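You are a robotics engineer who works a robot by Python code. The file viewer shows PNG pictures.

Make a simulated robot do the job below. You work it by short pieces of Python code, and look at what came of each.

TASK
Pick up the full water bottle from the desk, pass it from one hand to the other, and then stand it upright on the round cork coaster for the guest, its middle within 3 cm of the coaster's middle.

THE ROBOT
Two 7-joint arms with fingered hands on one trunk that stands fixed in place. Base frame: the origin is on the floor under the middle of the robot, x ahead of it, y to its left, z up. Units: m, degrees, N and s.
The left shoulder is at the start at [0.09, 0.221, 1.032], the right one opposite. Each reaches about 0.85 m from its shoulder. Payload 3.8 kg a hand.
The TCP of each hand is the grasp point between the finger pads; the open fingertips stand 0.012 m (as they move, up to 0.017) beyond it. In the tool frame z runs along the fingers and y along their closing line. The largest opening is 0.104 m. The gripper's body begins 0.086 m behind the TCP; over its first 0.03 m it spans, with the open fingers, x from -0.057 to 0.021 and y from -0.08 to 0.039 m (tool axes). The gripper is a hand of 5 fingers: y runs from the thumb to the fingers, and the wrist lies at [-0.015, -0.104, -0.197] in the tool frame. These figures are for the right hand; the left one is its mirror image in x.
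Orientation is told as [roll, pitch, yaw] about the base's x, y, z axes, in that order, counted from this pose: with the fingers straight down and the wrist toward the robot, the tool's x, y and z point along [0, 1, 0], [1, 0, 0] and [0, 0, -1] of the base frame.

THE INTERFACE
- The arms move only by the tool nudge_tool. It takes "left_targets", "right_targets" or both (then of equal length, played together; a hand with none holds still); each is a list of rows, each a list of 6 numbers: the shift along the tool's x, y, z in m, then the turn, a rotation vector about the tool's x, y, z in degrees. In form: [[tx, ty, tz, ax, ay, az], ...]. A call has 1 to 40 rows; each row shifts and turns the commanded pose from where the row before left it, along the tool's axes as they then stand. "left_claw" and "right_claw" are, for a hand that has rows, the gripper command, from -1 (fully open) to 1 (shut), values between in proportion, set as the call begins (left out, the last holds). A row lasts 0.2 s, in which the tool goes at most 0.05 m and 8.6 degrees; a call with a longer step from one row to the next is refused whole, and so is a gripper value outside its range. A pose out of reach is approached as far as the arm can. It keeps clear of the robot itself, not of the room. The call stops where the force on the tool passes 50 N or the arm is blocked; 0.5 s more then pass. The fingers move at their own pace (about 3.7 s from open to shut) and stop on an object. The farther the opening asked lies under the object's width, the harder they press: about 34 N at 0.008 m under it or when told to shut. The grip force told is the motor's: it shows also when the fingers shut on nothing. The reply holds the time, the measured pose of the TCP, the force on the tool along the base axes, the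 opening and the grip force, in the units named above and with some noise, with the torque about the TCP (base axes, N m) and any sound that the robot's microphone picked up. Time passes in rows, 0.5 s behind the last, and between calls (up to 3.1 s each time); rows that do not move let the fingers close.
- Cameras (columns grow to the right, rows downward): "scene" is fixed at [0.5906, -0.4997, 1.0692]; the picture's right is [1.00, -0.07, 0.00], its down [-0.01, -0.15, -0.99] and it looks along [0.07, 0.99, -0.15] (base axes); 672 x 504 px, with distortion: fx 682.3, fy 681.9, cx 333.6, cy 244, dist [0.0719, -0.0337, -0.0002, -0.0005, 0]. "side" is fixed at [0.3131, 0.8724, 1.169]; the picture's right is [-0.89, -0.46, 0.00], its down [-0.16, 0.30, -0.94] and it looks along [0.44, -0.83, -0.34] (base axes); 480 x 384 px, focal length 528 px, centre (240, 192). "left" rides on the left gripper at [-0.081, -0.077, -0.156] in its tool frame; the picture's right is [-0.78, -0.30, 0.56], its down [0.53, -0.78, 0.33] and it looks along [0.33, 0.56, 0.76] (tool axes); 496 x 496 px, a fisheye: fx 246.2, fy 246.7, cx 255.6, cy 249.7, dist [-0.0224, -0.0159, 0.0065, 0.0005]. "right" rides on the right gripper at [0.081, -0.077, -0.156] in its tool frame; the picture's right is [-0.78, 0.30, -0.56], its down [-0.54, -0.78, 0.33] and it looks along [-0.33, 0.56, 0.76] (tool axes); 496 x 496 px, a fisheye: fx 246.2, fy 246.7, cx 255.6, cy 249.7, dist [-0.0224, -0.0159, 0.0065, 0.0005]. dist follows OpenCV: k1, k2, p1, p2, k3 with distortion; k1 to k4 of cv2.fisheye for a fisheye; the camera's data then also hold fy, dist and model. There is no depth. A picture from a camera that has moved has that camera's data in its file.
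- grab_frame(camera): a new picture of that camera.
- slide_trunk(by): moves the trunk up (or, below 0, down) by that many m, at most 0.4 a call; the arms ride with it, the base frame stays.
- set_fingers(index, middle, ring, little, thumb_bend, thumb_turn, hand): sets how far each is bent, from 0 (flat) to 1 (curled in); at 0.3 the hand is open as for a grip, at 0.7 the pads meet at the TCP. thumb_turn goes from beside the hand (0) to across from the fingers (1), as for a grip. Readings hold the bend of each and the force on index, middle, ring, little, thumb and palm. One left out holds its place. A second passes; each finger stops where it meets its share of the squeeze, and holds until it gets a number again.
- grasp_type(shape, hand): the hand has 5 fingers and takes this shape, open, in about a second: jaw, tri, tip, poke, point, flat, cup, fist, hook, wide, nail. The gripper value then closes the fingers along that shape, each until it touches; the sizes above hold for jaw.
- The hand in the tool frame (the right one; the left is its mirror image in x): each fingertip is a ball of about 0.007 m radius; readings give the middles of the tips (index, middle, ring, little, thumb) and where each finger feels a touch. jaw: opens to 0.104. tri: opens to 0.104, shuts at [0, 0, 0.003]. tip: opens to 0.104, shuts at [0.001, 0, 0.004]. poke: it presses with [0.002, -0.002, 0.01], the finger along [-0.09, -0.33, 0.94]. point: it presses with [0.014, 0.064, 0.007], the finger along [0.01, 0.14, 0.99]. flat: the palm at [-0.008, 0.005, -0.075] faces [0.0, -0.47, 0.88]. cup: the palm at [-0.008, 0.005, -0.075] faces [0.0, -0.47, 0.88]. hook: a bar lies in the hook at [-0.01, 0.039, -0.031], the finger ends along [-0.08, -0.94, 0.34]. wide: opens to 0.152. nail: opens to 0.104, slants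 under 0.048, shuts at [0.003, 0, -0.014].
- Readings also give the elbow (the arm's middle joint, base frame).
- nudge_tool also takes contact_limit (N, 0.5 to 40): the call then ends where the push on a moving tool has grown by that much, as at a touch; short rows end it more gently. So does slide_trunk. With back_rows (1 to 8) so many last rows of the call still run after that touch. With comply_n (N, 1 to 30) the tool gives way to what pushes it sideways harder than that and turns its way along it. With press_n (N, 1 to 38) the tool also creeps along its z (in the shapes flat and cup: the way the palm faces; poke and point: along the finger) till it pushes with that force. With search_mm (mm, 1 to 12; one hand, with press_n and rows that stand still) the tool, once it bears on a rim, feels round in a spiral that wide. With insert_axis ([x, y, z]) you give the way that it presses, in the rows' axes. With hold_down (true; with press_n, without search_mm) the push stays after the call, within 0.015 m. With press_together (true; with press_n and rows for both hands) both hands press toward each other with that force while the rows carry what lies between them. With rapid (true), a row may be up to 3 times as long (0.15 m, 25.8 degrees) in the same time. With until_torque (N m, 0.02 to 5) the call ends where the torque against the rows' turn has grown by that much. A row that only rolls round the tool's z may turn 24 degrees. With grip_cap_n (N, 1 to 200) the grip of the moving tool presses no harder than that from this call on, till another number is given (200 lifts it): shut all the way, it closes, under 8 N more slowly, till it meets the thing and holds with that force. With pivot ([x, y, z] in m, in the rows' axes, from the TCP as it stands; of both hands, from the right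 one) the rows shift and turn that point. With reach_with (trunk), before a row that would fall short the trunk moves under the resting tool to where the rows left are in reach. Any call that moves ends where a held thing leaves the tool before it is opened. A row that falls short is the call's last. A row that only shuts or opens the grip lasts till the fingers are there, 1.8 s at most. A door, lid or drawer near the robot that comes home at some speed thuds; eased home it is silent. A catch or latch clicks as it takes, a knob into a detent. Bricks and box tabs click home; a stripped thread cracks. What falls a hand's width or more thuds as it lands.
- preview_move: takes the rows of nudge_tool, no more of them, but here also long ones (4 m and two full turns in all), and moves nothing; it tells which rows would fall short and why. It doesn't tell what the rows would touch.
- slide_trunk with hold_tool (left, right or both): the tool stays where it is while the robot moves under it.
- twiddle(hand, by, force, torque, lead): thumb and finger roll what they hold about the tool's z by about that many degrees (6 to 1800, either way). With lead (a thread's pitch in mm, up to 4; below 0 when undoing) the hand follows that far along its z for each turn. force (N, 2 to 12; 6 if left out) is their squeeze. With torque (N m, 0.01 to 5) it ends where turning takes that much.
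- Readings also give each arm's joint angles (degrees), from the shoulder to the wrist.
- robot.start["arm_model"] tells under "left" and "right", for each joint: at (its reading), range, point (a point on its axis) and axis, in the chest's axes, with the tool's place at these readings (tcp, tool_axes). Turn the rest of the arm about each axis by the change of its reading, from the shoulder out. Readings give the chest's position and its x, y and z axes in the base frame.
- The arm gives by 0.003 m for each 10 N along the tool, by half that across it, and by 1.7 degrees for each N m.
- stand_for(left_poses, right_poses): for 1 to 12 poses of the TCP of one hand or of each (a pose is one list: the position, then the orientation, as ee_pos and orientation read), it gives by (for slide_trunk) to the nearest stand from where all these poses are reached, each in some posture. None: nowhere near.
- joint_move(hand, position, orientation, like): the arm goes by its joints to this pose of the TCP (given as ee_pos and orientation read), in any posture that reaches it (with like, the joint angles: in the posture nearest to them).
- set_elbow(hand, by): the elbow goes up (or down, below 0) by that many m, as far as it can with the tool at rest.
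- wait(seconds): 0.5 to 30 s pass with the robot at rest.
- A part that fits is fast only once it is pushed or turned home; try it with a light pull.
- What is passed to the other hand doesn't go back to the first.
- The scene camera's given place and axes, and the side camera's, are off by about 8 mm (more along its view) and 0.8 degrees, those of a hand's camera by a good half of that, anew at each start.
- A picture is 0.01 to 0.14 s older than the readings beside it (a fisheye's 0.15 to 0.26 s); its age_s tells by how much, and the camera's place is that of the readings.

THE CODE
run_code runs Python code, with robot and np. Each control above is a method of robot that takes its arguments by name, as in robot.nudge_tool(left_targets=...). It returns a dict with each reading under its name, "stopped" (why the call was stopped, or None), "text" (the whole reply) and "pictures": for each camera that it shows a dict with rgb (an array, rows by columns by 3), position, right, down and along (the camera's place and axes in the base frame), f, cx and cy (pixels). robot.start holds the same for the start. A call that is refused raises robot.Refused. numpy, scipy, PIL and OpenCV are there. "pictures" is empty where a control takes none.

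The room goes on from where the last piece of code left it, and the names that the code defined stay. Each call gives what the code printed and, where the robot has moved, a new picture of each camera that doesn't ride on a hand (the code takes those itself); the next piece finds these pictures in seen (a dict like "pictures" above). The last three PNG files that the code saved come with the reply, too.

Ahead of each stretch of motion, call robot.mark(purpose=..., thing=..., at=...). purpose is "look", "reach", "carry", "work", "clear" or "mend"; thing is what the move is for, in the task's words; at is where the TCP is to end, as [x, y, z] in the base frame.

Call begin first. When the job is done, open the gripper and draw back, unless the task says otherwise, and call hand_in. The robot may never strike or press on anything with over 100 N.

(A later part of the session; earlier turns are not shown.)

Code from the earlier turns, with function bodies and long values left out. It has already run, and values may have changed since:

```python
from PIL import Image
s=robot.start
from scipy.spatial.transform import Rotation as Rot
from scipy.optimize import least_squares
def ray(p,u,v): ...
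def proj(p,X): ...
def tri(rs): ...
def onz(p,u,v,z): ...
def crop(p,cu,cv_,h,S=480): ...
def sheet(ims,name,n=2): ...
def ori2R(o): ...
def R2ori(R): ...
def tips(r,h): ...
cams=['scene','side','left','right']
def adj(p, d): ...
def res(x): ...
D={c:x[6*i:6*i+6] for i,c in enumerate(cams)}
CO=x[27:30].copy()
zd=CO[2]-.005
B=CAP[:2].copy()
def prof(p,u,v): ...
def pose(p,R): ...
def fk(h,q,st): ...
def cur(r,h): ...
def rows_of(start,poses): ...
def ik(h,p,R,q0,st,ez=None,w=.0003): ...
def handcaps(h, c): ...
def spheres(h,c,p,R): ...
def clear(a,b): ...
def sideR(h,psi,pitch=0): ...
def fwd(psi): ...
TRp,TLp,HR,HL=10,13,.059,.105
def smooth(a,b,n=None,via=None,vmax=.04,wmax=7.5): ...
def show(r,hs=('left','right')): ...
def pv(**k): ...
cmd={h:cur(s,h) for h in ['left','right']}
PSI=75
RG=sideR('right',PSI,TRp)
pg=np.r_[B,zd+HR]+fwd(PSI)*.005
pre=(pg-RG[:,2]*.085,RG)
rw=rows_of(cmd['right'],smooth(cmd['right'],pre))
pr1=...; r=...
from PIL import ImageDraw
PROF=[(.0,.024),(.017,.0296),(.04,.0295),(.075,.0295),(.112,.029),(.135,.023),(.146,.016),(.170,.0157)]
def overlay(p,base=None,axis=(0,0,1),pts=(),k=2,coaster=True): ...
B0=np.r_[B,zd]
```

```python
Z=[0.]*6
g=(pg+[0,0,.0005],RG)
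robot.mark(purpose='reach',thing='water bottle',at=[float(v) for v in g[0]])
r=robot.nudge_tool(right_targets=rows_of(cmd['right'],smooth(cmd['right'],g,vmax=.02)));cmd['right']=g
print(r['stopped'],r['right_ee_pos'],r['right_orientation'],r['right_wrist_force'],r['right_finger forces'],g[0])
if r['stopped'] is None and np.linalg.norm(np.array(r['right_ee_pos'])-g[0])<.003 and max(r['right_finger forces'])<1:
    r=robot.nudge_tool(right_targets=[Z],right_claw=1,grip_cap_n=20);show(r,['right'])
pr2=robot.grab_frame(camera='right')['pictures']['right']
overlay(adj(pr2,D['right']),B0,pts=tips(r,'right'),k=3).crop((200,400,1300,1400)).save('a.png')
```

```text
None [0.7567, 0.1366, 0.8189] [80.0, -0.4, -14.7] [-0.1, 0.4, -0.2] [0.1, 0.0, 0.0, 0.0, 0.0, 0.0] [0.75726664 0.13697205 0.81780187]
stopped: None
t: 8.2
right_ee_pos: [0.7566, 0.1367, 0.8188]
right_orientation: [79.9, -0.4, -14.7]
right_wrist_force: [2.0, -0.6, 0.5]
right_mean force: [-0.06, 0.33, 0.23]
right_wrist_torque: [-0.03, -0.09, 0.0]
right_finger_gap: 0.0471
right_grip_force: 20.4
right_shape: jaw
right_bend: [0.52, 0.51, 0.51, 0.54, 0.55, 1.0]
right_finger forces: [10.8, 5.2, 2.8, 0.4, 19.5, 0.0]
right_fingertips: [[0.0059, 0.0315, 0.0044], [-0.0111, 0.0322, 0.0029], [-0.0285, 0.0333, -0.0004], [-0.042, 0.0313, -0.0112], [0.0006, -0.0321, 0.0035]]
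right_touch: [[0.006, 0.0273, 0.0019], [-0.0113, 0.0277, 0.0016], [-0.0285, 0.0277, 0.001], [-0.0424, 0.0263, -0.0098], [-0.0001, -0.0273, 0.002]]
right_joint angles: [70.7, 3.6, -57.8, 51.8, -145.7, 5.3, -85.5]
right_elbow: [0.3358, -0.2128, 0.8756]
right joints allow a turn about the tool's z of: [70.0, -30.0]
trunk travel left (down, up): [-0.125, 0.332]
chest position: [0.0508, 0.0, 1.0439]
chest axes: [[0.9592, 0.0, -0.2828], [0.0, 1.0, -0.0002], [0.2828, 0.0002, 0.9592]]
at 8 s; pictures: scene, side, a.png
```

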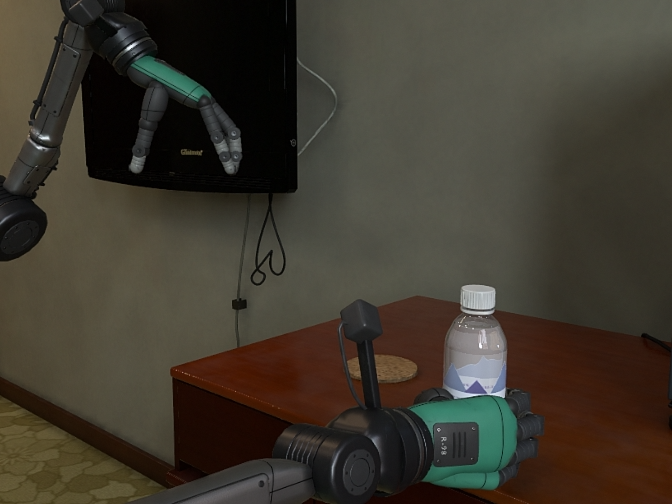

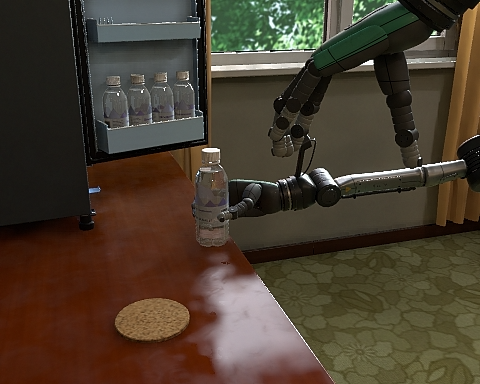

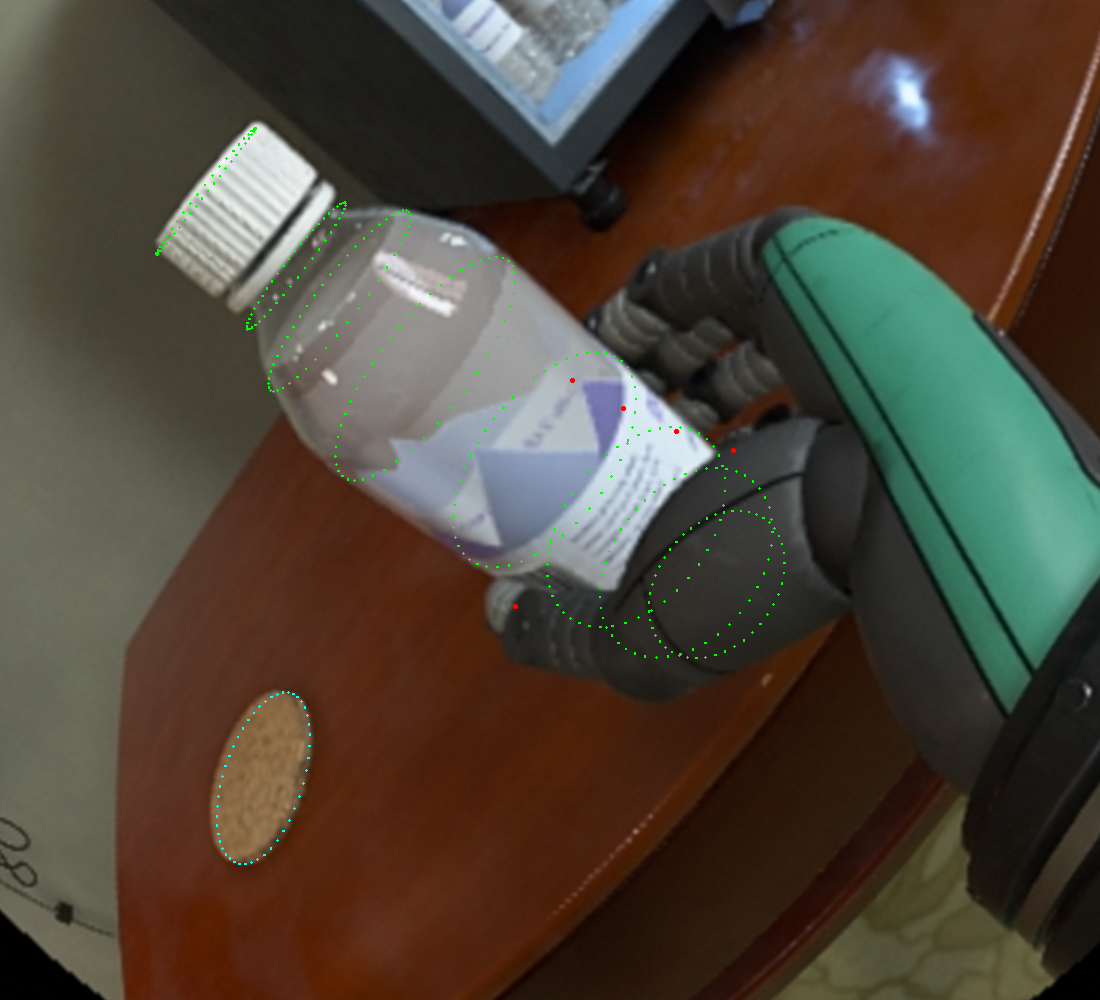

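```python
pR,RR=cur(r,'right')
Bt=RR.T@(B0+[.001,0,0]-pR);At=RR.T@np.array([0,0,1.])
H=np.array([.705,.135,.885]);a=77;b=a-111
RH=sideR('right',a,TRp);ph=H+fwd(a)*.005
baseH=ph+RH@Bt;print(baseH)
L=sideR('left',b,TLp);pl=baseH+[0,0,.106]+fwd(b)*.004
lpre=(pl-L[:,2]*.085,L)
lp=smooth(cmd['left'],lpre);n=len(lp)
rp=smooth(cmd['right'],(ph,RH),n=n-4,via=[cmd['right'][0]+[0,0,.06]]);rp+=[rp[-1]]*(n-len(rp))
print(n,min(clear(spheres('right',1,*x),spheres('left',0,*y)) for x,y in zip(rp,lp)))
rr_=rows_of(cmd['right'],rp);lr_=rows_of(cmd['left'],lp)
LP=sideR('left',-35,TLp);pp=CO+[0,0,HL];back=(ph-fwd(a)*.12,RH)
ok=pv(right_targets=rr_+rows_of(rp[-1],[rp[-1],back,back,back,back]),left_targets=lr_+rows_of(lpre,[(pl,L),(pl,L),(pp+[0,0,.03],LP),(pp,LP),(pp-LP[:,2]*.12,LP)]))
if ok:
    robot.mark(purpose='carry',thing='water bottle',at=[float(v) for v in ph])
    r=robot.nudge_tool(right_targets=rr_,left_targets=lr_);cmd['right']=rp[-1];cmd['left']=lpre;show(r)
    pR,RR=cur(r,'right')
    hp={h:adj(robot.grab_frame(camera=h)['pictures'][h],D[h]) for h in ['left','right']}
    for h in hp:overlay(hp[h],pR+RR@Bt,RR@At,pts=np.r_[tips(r,'right'),tips(r,'left')],k=2).save(h[0]+'.png')
```

```text
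[0.70624454 0.13552525 0.82448531]
20 (57.5, 'thumb', 'thumb')
['every row is in reach']
stopped: None
t: 13.3
left_ee_pos: [0.64, 0.1809, 0.9503]
left_orientation: [-77.1, 0.1, 55.9]
left_wrist_force: [-0.5, 0.5, -0.3]
left_wrist_torque: [-0.04, 0.01, 0.01]
left_finger_gap: 0.104
left_grip_force: 0.0
left_shape: jaw
left_bend: [0.3, 0.3, 0.3, 0.3, 0.3, 0.97]
left_finger forces: [0.0, 0.0, 0.0, 0.1, 0.0, 0.0]
left_fingertips: [[-0.0063, 0.0581, 0.002], [0.0115, 0.0594, 0.0039], [0.0285, 0.0591, -0.0007], [0.0424, 0.0571, -0.0194], [0.0, -0.0586, 0.0027]]
left_joint angles: [30.8, 16.6, -10.0, 126.7, -6.4, -61.6, 105.2]
left_elbow: [0.1907, 0.2997, 0.7668]
right_ee_pos: [0.7052, 0.1388, 0.8838]
right_orientation: [79.9, 0.1, -13.0]
right_wrist_force: [0.3, 1.0, -3.0]
right_wrist_torque: [0.05, -0.02, -0.02]
right_finger_gap: 0.042
right_grip_force: 20.3
right_shape: jaw
right_bend: [0.52, 0.52, 0.51, 0.54, 0.55, 1.0]
right_finger forces: [9.9, 5.7, 3.5, 0.0, 19.3, 0.1]
right_fingertips: [[0.0058, 0.0298, 0.004], [-0.0103, 0.0298, 0.004], [-0.0283, 0.0317, 0.0001], [-0.042, 0.0313, -0.0112], [0.0001, -0.031, 0.0033]]
right_touch: [[0.006, 0.026, 0.0029], [-0.0112, 0.0264, 0.0034], [-0.0279, 0.027, -0.0015], -, [0.0002, -0.0262, 0.0022]]
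right_joint angles: [63.7, 9.1, -48.8, 77.2, -154.9, 23.0, -81.5]
right_elbow: [0.3155, -0.2435, 0.8461]
left joints allow a turn about the tool's z of: [340.0, -80.0]
right joints allow a turn about the tool's z of: [100.0, -80.0]
trunk travel left (down, up): [-0.125, 0.332]
chest position: [0.0523, 0.0002, 1.041]
chest axes: [[0.9587, 0.0, -0.2845], [0.0, 1.0, -0.0001], [0.2845, 0.0001, 0.9587]]
at 13 s; pictures: scene, side, l.png, r.png
```

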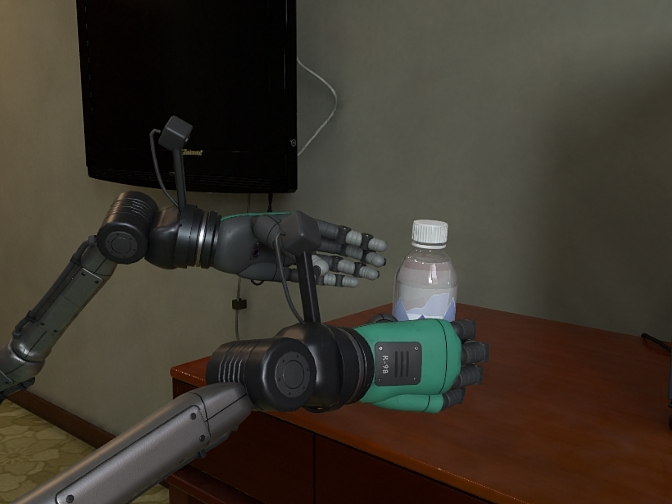

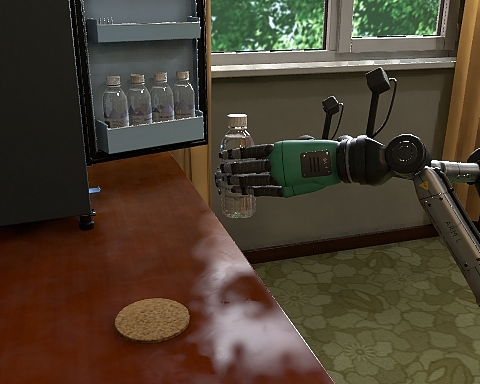

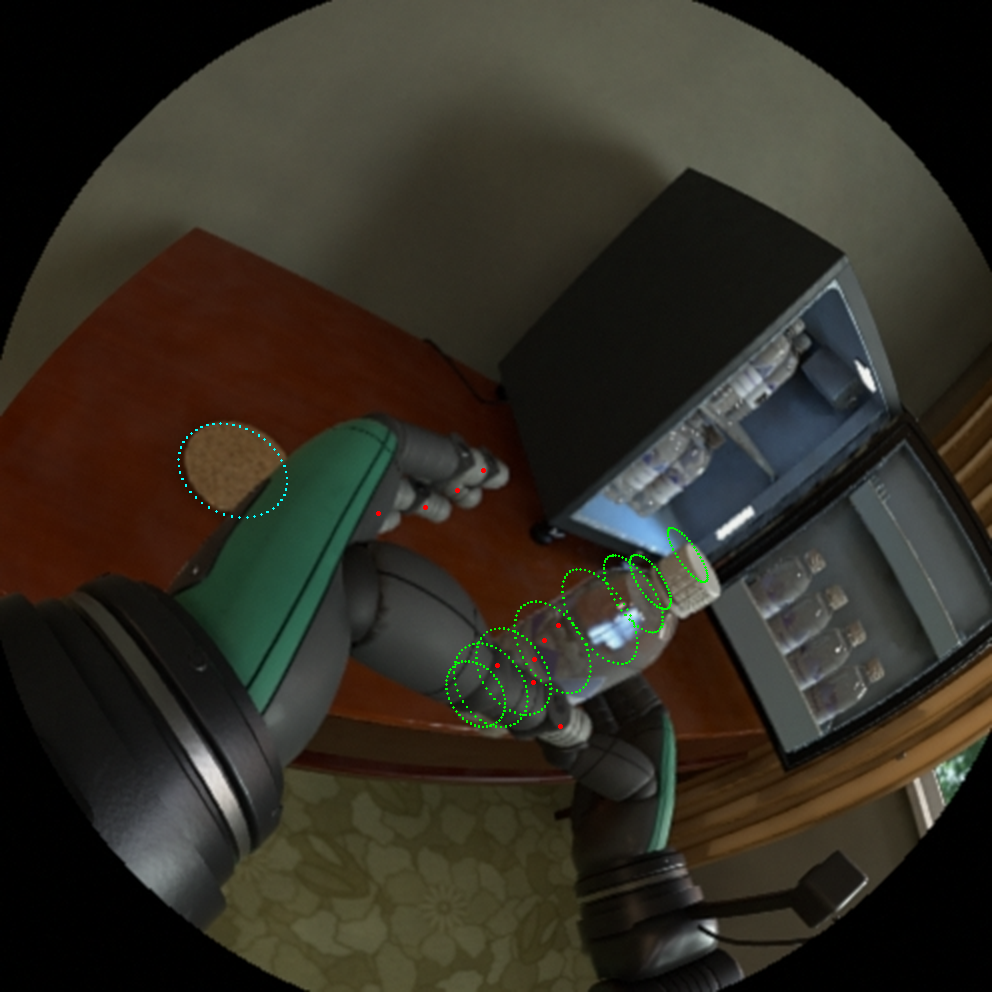

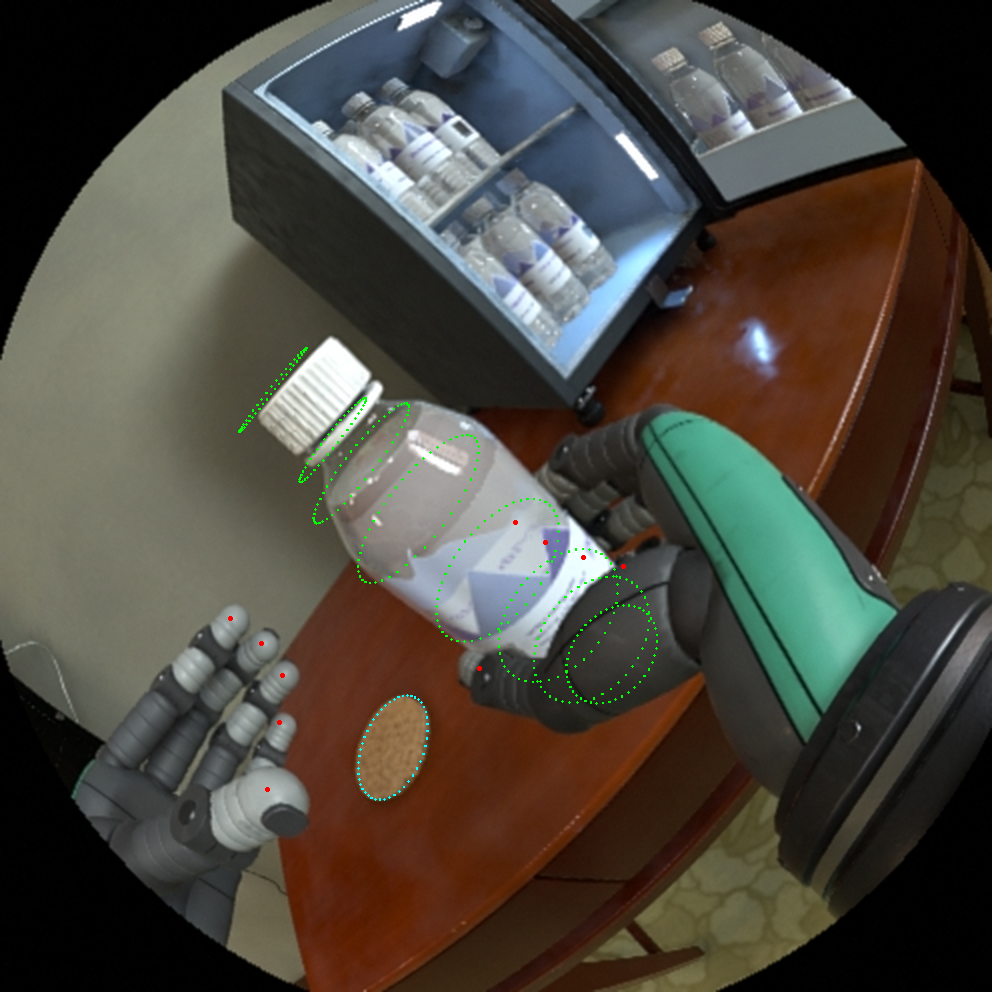

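```python
def allpics(): 
    out={}
    for c in cams:
        rr=robot.grab_frame(camera=c);out[c]=adj(rr['pictures'][c],D[c])
    return out,rr
A,rr=allpics();print(rr['text'][:900])
sheet([crop(A['scene'],428,265,60,600),crop(A['side'],237,165,60,600),crop(A['left'],310,320,60,600),crop(A['right'],210,250,100,600)],'a.png')
```

```text
taken
at 13 s; pictures: a.png
```

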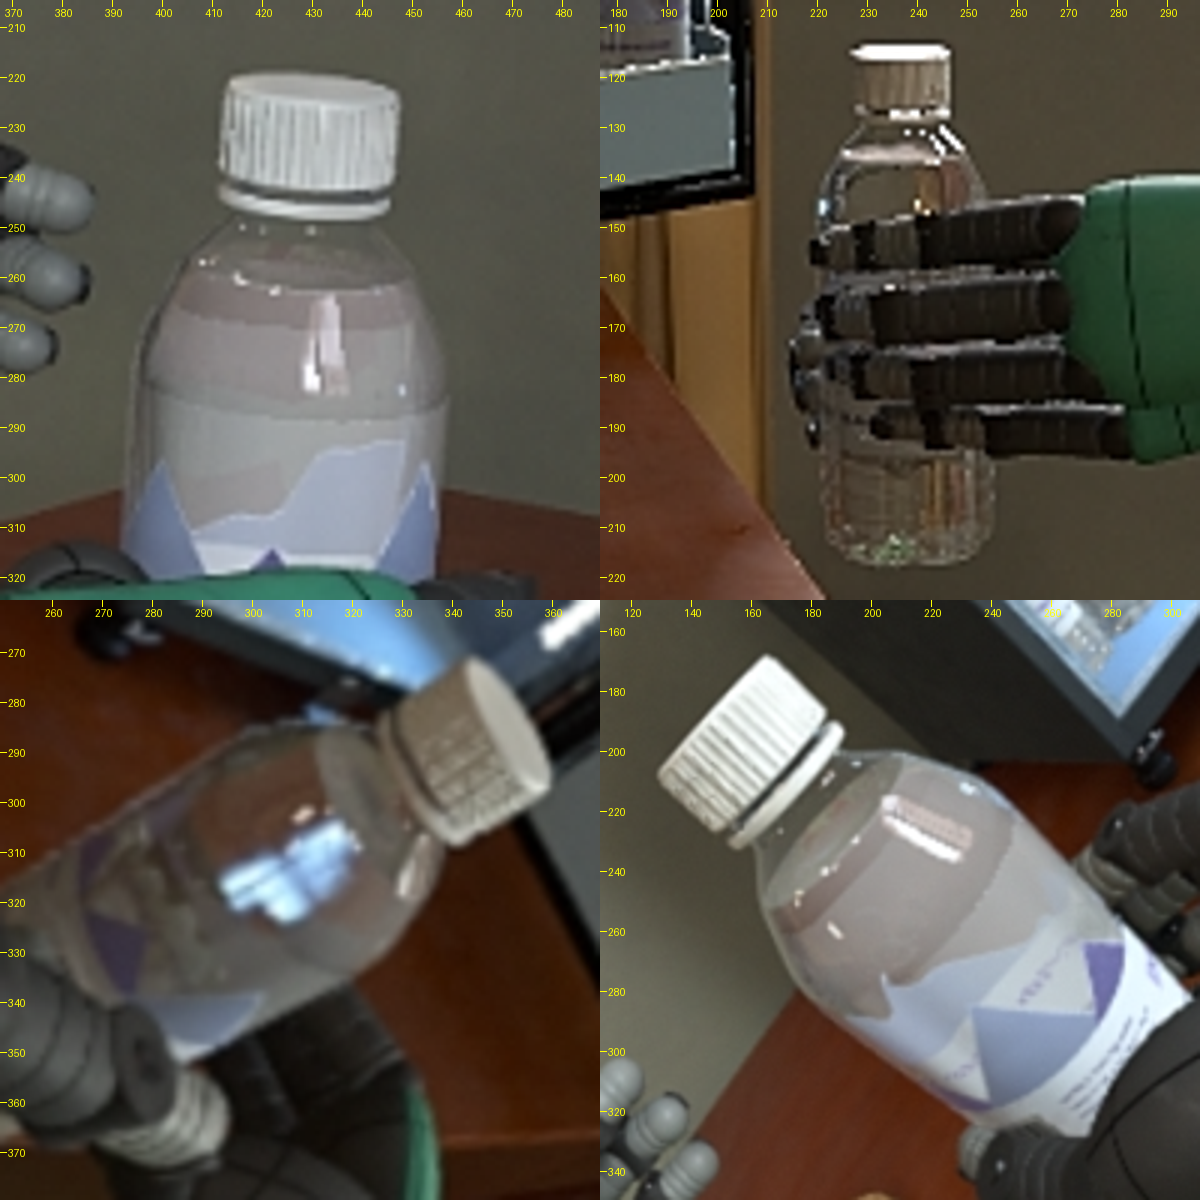

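```python
def fitb(A,capuv,sil,x0):
    def f(x):
        a=np.array([x[3],x[4],1]);a/=np.linalg.norm(a);r_=[]
        for c,uv in capuv.items():
            o,d=ray(A[c],*uv);r_+=list(np.cross(x[:3]-o,d))
        for c,l in sil.items():
            for uv in l:
                o,d=ray(A[c],*uv);n=np.cross(a,d);n/=np.linalg.norm(n);r_.append(abs((x[:3]-o)@n)-x[5])
        return np.array(r_)*1000
    o=least_squares(f,np.r_[x0,0,0,.029],x_scale=.01);a=np.array([o.x[3],o.x[4],1]);a/=np.linalg.norm(a)
    print('res mm',o.fun.round(1),'R',o.x[5].round(4));print('cap',o.x[:3].round(4),'axis',a.round(3),'tilt',np.degrees(np.arccos(a[2])).round(1),'base',(o.x[:3]-a*.170).round(4))
    return o.x[:3]-a*.170,a
bb,ba=fitb(A,{'scene':(430,222),'side':(236.5,115),'left':(351,285),'right':(147.5,187.5)},
 {'scene':[(394,285),(392,310),(457,288),(455,314)],'side':[(220.3,147),(221,203),(255.3,203)],'left':[(280,295),(258,310),(310,341),(292,351)],'right':[(260,229),(300,275),(198,292),(226,317)]},baseH+[0,0,.17])
print('in right tool: axis',RR.T@ba,'point at grip',RR.T@(bb+ba*.061-pR))
ims=[overlay(A['scene'],bb,ba,k=3).crop((1000,600,1600,1200)),overlay(A['side'],bb,ba,k=4).crop((650,380,1250,980)),overlay(A['left'],bb,ba,k=4).crop((880,1000,1480,1600)),overlay(A['right'],bb,ba,k=3).crop((370,480,970,1080))]
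sheet(ims,'a.png')
```

```text
res mm [ 0.6 -0.1  0.3  0.1 -0.2  1.1 -0.6 -1.1 -0.9 -1.2  1.2  1.5 -0.5 -0.3
 -0.1  0.2 -0.7  0.2 -0.3  1.3  0.5  0.8  2.2 -0.4 -1.2 -1.8  0.3] R 0.0293
cap [0.7088 0.1236 0.992 ] axis [ 0.046 -0.056  0.997] tilt 4.2 base [0.701  0.1332 0.8224]
in right tool: axis [ 0.97420348  0.05548083 -0.21874519] point at grip [-0.00214916  0.00065048 -0.00891514]
at 13 s; pictures: a.png
```

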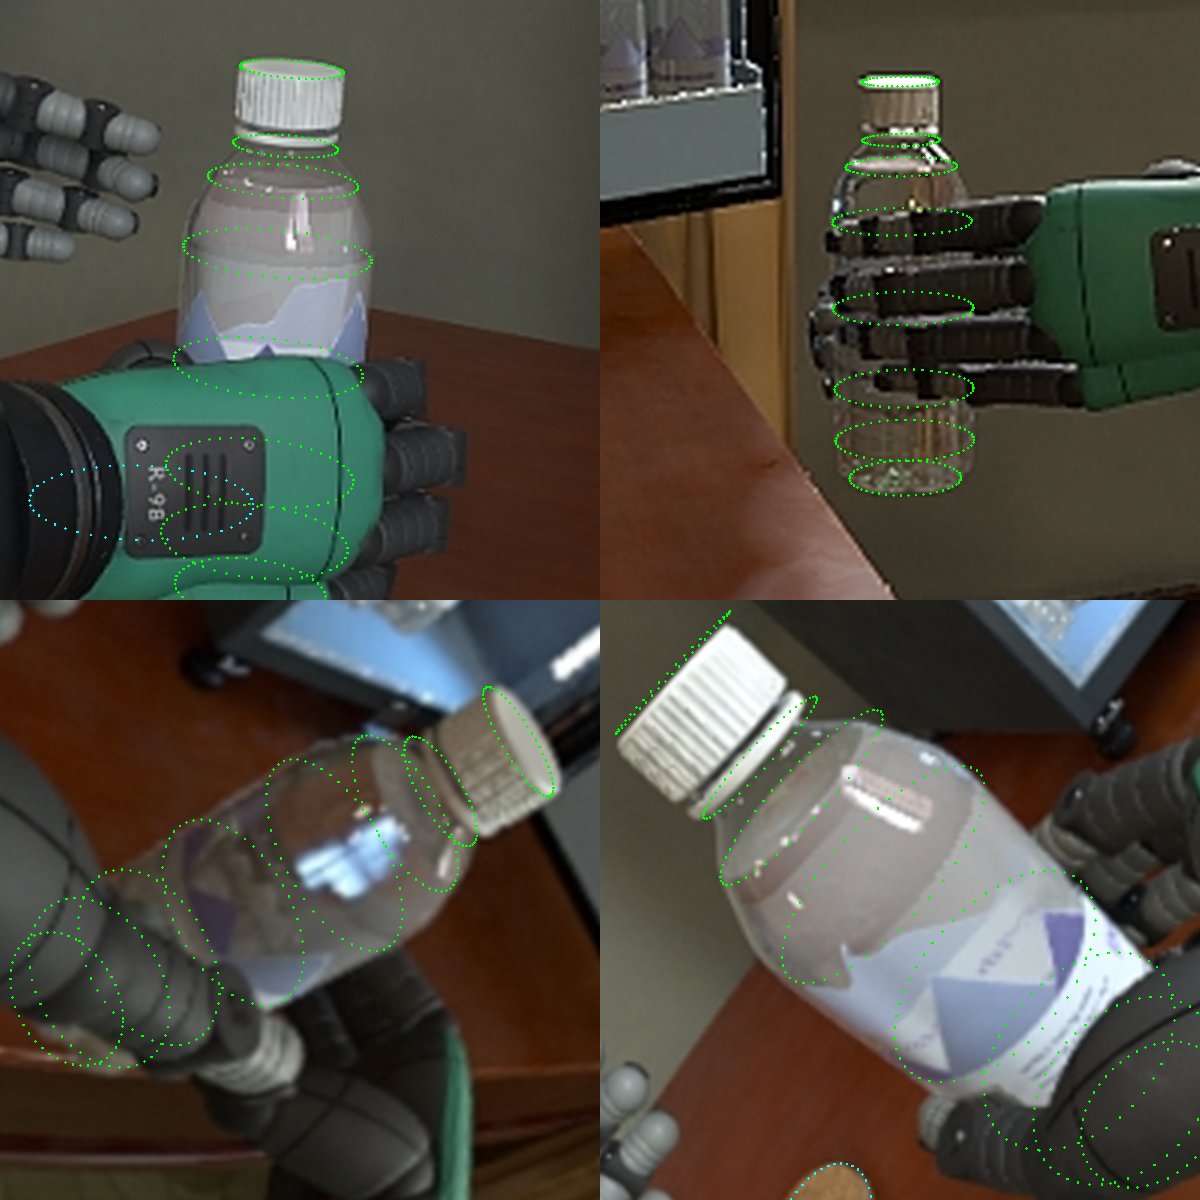

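```python
for b2,t2 in [(-34,13),(-34,16),(-30,15),(-38,15)]:
  for hl in [.104,.107]:
    L2=sideR('left',b2,t2);pl2=bb+ba*hl+L2[:,2]*.000
    path=smooth(cmd['left'],(pl2,L2),via=[pl2-L2[:,2]*.05],vmax=.018)
    SR=spheres('right',1.2,pR,RR)
    print(b2,t2,hl,min(clear(SR,spheres('left',0,*y)) for y in path),clear(SR,spheres('left',1.2,pl2,L2)),min(clear(spheres('right',0,pR-fwd(a)*t,RR),spheres('left',1.2,pl2,L2)) for t in np.linspace(0,.1,11)))
```

```text
-34 13 0.104 (5.9, 'thumb', 'thumb') (4.9, 'thumb', 'little') (14.3, 'thumb', 'little')
-34 13 0.107 (8.7, 'thumb', 'thumb') (6.0, 'thumb', 'little') (15.3, 'thumb', 'little')
-34 16 0.104 (5.9, 'thumb', 'thumb') (5.9, 'thumb', 'little') (15.7, 'thumb', 'little')
-34 16 0.107 (8.6, 'thumb', 'thumb') (7.2, 'thumb', 'little') (16.9, 'thumb', 'little')
-30 15 0.104 (6.9, 'thumb', 'thumb') (3.2, 'thumb', 'little') (11.3, 'thumb', 'little')
-30 15 0.107 (9.6, 'palm', 'thumb') (4.5, 'thumb', 'little') (12.6, 'thumb', 'little')
-38 15 0.104 (4.9, 'thumb', 'thumb') (4.7, 'index', 'ring') (16.9, 'thumb', 'thumb')
-38 15 0.107 (7.8, 'thumb', 'thumb') (6.0, 'index', 'ring') (19.4, 'thumb', 'thumb')
at 13 s; pictures: none, as the robot has not moved
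```

```python
b=-35;TLp=15
L2=sideR('left',b,TLp);pl2=bb+ba*.1065-L2[:,2]*.0005
rw=rows_of(cmd['left'],smooth(cmd['left'],(pl2,L2),via=[pl2-L2[:,2]*.05],vmax=.016))
if pv(left_targets=rw):
    robot.mark(purpose='reach',thing='water bottle',at=[float(v) for v in pl2])
    r=robot.nudge_tool(left_targets=rw);cmd['left']=(pl2,L2);show(r);print(pl2)
    A,_=allpics();T=np.r_[tips(r,'right'),tips(r,'left')]
    ims=[overlay(A['scene'],bb,ba,T,k=3).crop((950,600,1550,1200)),overlay(A['side'],bb,ba,T,k=4).crop((650,380,1250,980)),overlay(A['left'],bb,ba,T,k=2).crop((300,300,900,900)),overlay(A['right'],bb,ba,T,k=2).crop((100,300,700,900))]
    sheet(ims,'a.png')
```

```text
['every row is in reach']
stopped: None
t: 15.6
left_ee_pos: [0.7041, 0.127, 0.9291]
left_orientation: [-75.1, 0.1, 54.9]
left_wrist_force: [-0.7, 1.3, 0.0]
left_wrist_torque: [0.0, -0.01, 0.01]
left_finger_gap: 0.104
left_grip_force: 0.2
left_shape: jaw
left_bend: [0.3, 0.3, 0.3, 0.3, 0.3, 0.97]
left_finger forces: [0.0, 0.0, 0.0, 0.0, 0.1, 0.1]
left_fingertips: [[-0.0063, 0.0581, 0.002], [0.0115, 0.0594, 0.0039], [0.0285, 0.0591, -0.0007], [0.0424, 0.0571, -0.0194], [0.0, -0.0586, 0.0027]]
left_joint angles: [42.3, 13.8, -20.0, 110.1, -12.0, -58.5, 111.1]
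left_elbow: [0.2399, 0.2812, 0.7866]
right_ee_pos: [0.7051, 0.139, 0.8839]
right_orientation: [79.9, 0.1, -13.0]
right_wrist_force: [-0.3, -0.2, -4.6]
right_wrist_torque: [-0.01, -0.01, 0.02]
right_finger_gap: 0.042
right_grip_force: 19.6
right_shape: jaw
right_bend: [0.52, 0.52, 0.52, 0.54, 0.55, 1.0]
right_finger forces: [10.6, 5.7, 3.5, 0.1, 19.8, 0.0]
right_fingertips: [[0.0049, 0.03, 0.0043], [-0.0103, 0.0298, 0.004], [-0.0282, 0.031, 0.0], [-0.042, 0.0298, -0.0119], [0.0009, -0.0304, 0.0033]]
right_touch: [[0.0059, 0.0255, 0.0037], [-0.0108, 0.0265, 0.0028], [-0.0278, 0.0274, -0.0005], -, [-0.0003, -0.0256, 0.0021]]
right_joint angles: [63.7, 9.1, -48.8, 77.2, -154.9, 23.0, -81.5]
right_elbow: [0.3155, -0.2435, 0.8461]
left joints allow a turn about the tool's z of: [340.0, -130.0]
trunk travel left (down, up): [-0.125, 0.332]
chest position: [0.0523, 0.0002, 1.0411]
chest axes: [[0.9587, 0.0, -0.2844], [0.0, 1.0, -0.0001], [0.2844, 0.0001, 0.9587]]
[0.70545933 0.12745256 0.92875612]
at 16 s; pictures: scene, side, a.png
```

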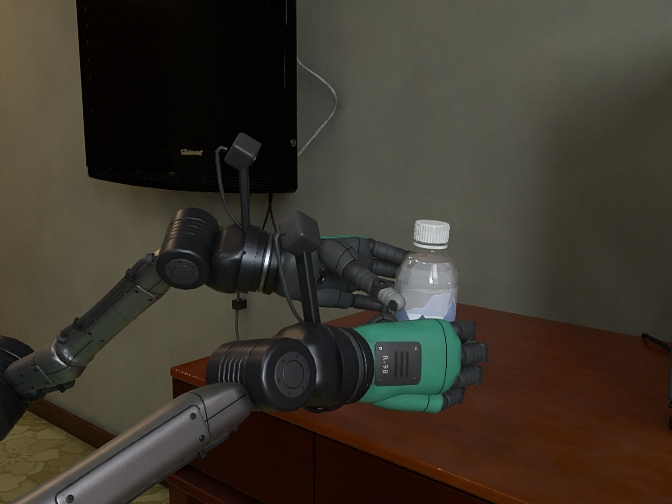

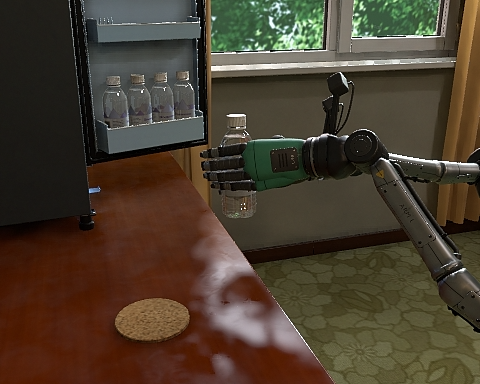

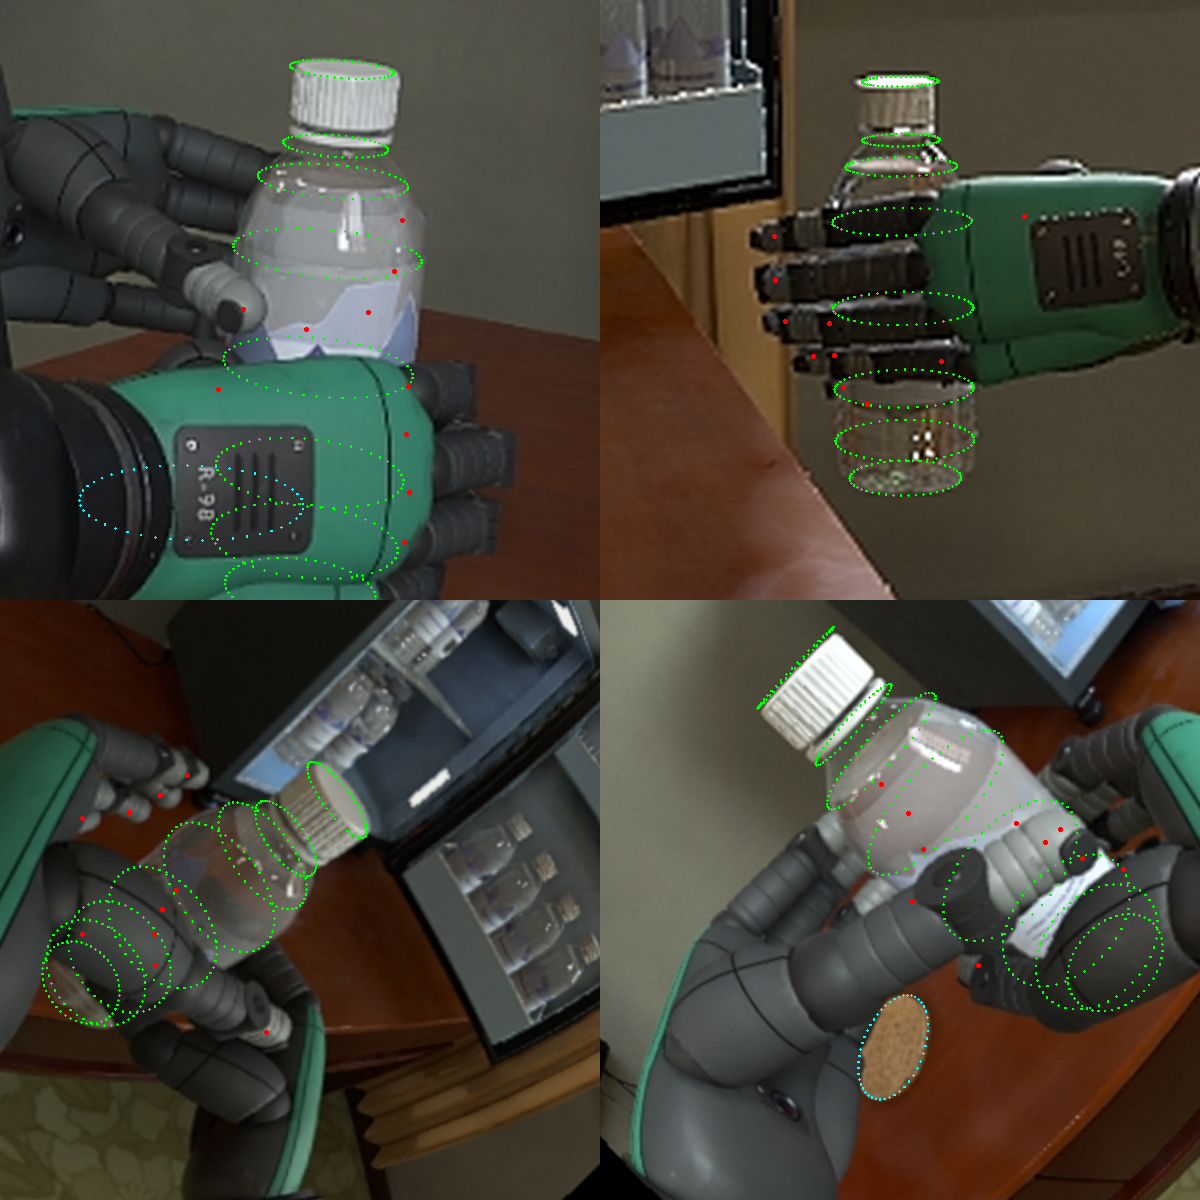

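```python
g=(pl2+L2[:,2]*.0022+L2[:,1]*.0008,L2)
robot.mark(purpose='reach',thing='water bottle',at=[float(v) for v in g[0]])
r=robot.nudge_tool(left_targets=rows_of(cmd['left'],[g])+[Z]*8,left_claw=1,grip_cap_n=18);cmd['left']=g;show(r)
A,_=allpics();T=np.r_[tips(r,'right'),tips(r,'left')]
ims=[overlay(A['scene'],bb,ba,T,k=3).crop((950,600,1550,1200)),overlay(A['side'],bb,ba,T,k=4).crop((650,380,1250,980)),overlay(A['left'],bb,ba,T,k=2).crop((300,300,900,900)),overlay(A['right'],bb,ba,T,k=2).crop((100,300,700,900))]
sheet(ims,'a.png')
```

```text
stopped: None
t: 17.9
left_ee_pos: [0.7068, 0.1288, 0.9288]
left_orientation: [-75.1, 0.0, 54.9]
left_wrist_force: [1.3, 1.3, 0.4]
left_mean force: [0.18, 0.25, -0.07]
left_wrist_torque: [0.07, 0.03, 0.0]
left_finger_gap: 0.0509
left_grip_force: 17.9
left_shape: jaw
left_bend: [0.51, 0.5, 0.51, 0.54, 0.5, 1.0]
left_finger forces: [7.7, 3.9, 2.5, 0.0, 13.1, 0.0]
left_fingertips: [[-0.0064, 0.0311, 0.0038], [0.0108, 0.0326, 0.0038], [0.0262, 0.0319, 0.0004], [0.0425, 0.0312, -0.0121], [-0.0011, -0.0339, 0.0028]]
left_touch: [[-0.0056, 0.0278, 0.0033], [0.011, 0.028, 0.0038], [0.0272, 0.0272, 0.0002], -, [-0.0006, -0.0284, 0.0017]]
left_joint angles: [42.4, 13.8, -20.0, 109.7, -12.1, -58.3, 111.0]
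left_elbow: [0.2391, 0.2815, 0.788]
right_ee_pos: [0.7051, 0.1387, 0.8839]
right_orientation: [79.9, 0.1, -13.0]
right_wrist_force: [-1.0, -0.7, -3.8]
right_mean force: [-0.25, -0.53, -3.48]
right_wrist_torque: [0.01, -0.03, -0.03]
right_finger_gap: 0.0419
right_grip_force: 19.9
right_shape: jaw
right_bend: [0.52, 0.52, 0.52, 0.54, 0.55, 1.0]
right_finger forces: [10.1, 5.7, 3.6, 0.0, 20.1, 0.0]
right_fingertips: [[0.0049, 0.03, 0.0043], [-0.0103, 0.0298, 0.004], [-0.0282, 0.031, 0.0], [-0.042, 0.0298, -0.0119], [0.0001, -0.0303, 0.0034]]
right_touch: [[0.005, 0.0248, 0.0026], [-0.0108, 0.0265, 0.0032], [-0.0289, 0.0272, -0.0005], -, [0.0005, -0.0261, 0.0015]]
right_joint angles: [63.7, 9.1, -48.7, 77.3, -155.0, 23.0, -81.5]
right_elbow: [0.3155, -0.2435, 0.8461]
left joints allow a turn about the tool's z of: [340.0, -130.0]
trunk travel left (down, up): [-0.125, 0.332]
chest position: [0.0524, 0.0002, 1.0411]
chest axes: [[0.9587, 0.0, -0.2844], [0.0, 1.0, -0.0001], [0.2844, 0.0001, 0.9587]]
at 18 s; pictures: scene, side, a.png
```

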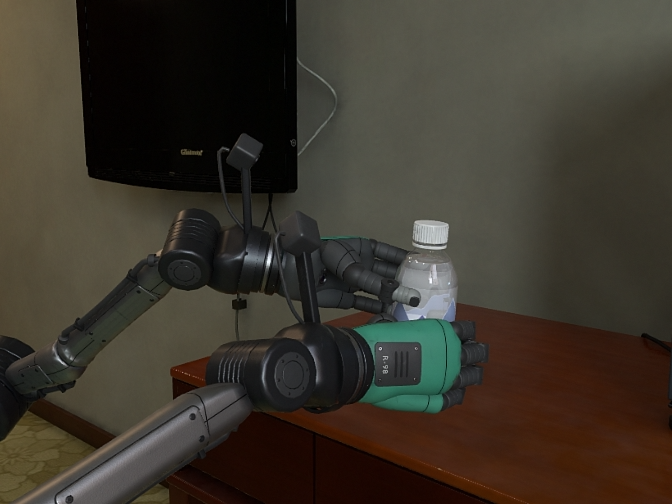

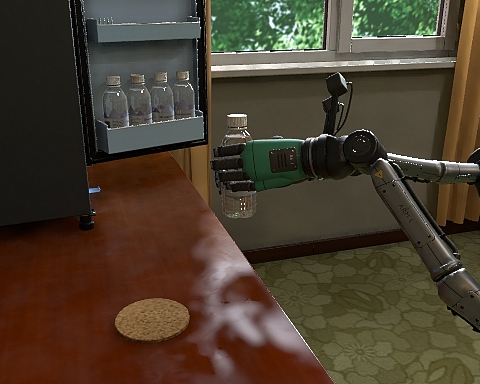

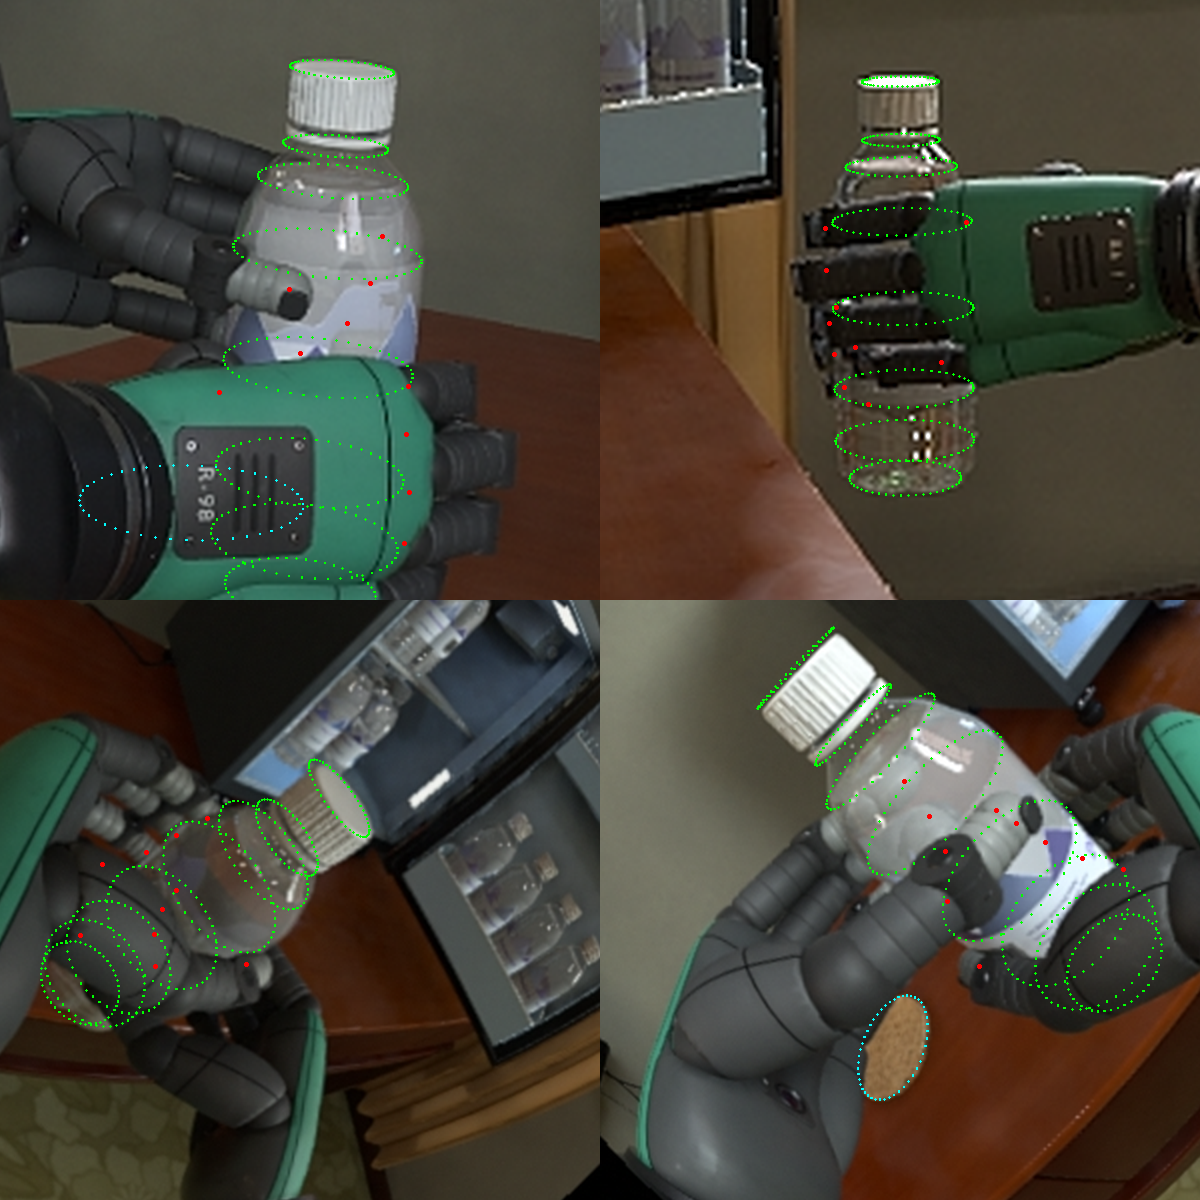

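```python
back=(cmd['right'][0]-fwd(a)*.15+[-.01,0,0],RH)
rw=rows_of(cmd['right'],smooth(cmd['right'],back,via=[cmd['right'][0]-fwd(a)*.09-[0,0,.004]],vmax=.028))
if pv(right_targets=rw):
    robot.mark(purpose='clear',thing='water bottle',at=[float(v) for v in back[0]])
    r=robot.nudge_tool(right_targets=[Z],right_claw=-1)
    print(r['stopped'],r['right_finger_gap'],r['right_finger forces'],r['left_finger forces'],r.get('left_mean force'),r.get('right_mean force'))
    if r['stopped'] is None and r['right_finger_gap']>.09 and r['left_finger forces'][4]>8:
        r=robot.nudge_tool(right_targets=rw);cmd['right']=back
    show(r)
    A,_=allpics()
    sheet([crop(A['scene'],428,300,100,600),crop(A['side'],237,165,60,600),crop(A['left'],260,290,90,600),crop(A['right'],170,330,90,600)],'a.png')
```

```text
['every row is in reach']
None 0.0992 [0.2, 0.0, 0.0, 0.0, 0.1, 0.1] [9.0, 5.1, 2.5, 0.0, 16.7, 0.0] [0.12, 0.24, 0.01] [-0.3, -0.09, -0.82]
stopped: None
t: 22.4
left_ee_pos: [0.7063, 0.1282, 0.9283]
left_orientation: [-75.1, 0.1, 54.9]
left_wrist_force: [-0.4, 0.3, -1.1]
left_wrist_torque: [0.01, 0.01, 0.01]
left_finger_gap: 0.0493
left_grip_force: 17.9
left_shape: jaw
left_bend: [0.51, 0.51, 0.52, 0.56, 0.53, 1.0]
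left_finger forces: [9.1, 5.1, 2.5, 0.1, 16.8, 0.1]
left_fingertips: [[-0.0047, 0.0316, 0.0041], [0.0104, 0.0314, 0.0035], [0.0285, 0.0328, 0.0], [0.0415, 0.0281, -0.0117], [0.0, -0.0336, 0.0035]]
left_touch: [[-0.0051, 0.0279, 0.0032], [0.0119, 0.0267, 0.0036], [0.0282, 0.027, 0.0011], -, [-0.0001, -0.0294, 0.0019]]
left_joint angles: [42.3, 13.7, -20.0, 109.7, -12.1, -58.2, 111.1]
left_elbow: [0.2395, 0.2815, 0.7863]
right_ee_pos: [0.6617, -0.0059, 0.8859]
right_orientation: [79.7, 0.1, -13.2]
right_wrist_force: [0.5, -0.2, -0.4]
right_wrist_torque: [0.01, 0.0, 0.03]
right_finger_gap: 0.0992
right_grip_force: 0.1
right_shape: jaw
right_bend: [0.31, 0.3, 0.3, 0.31, 0.12, 0.97]
right_finger forces: [0.1, 0.0, 0.0, 0.0, 0.0, 0.0]
right_fingertips: [[0.0059, 0.0566, 0.003], [-0.0105, 0.0583, 0.0034], [-0.0266, 0.0584, 0.0011], [-0.0428, 0.0572, -0.0192], [-0.0003, -0.0594, 0.0005]]
right_joint angles: [57.2, 37.9, -47.7, 100.1, -139.0, 20.1, -83.0]
right_elbow: [0.2671, -0.3825, 0.8598]
right joints allow a turn about the tool's z of: [160.0, -120.0]
trunk travel left (down, up): [-0.125, 0.332]
chest position: [0.0523, 0.0001, 1.0411]
chest axes: [[0.9587, 0.0, -0.2844], [0.0, 1.0, 0.0], [0.2844, 0.0, 0.9587]]
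at 22 s; pictures: scene, side, a.png
```

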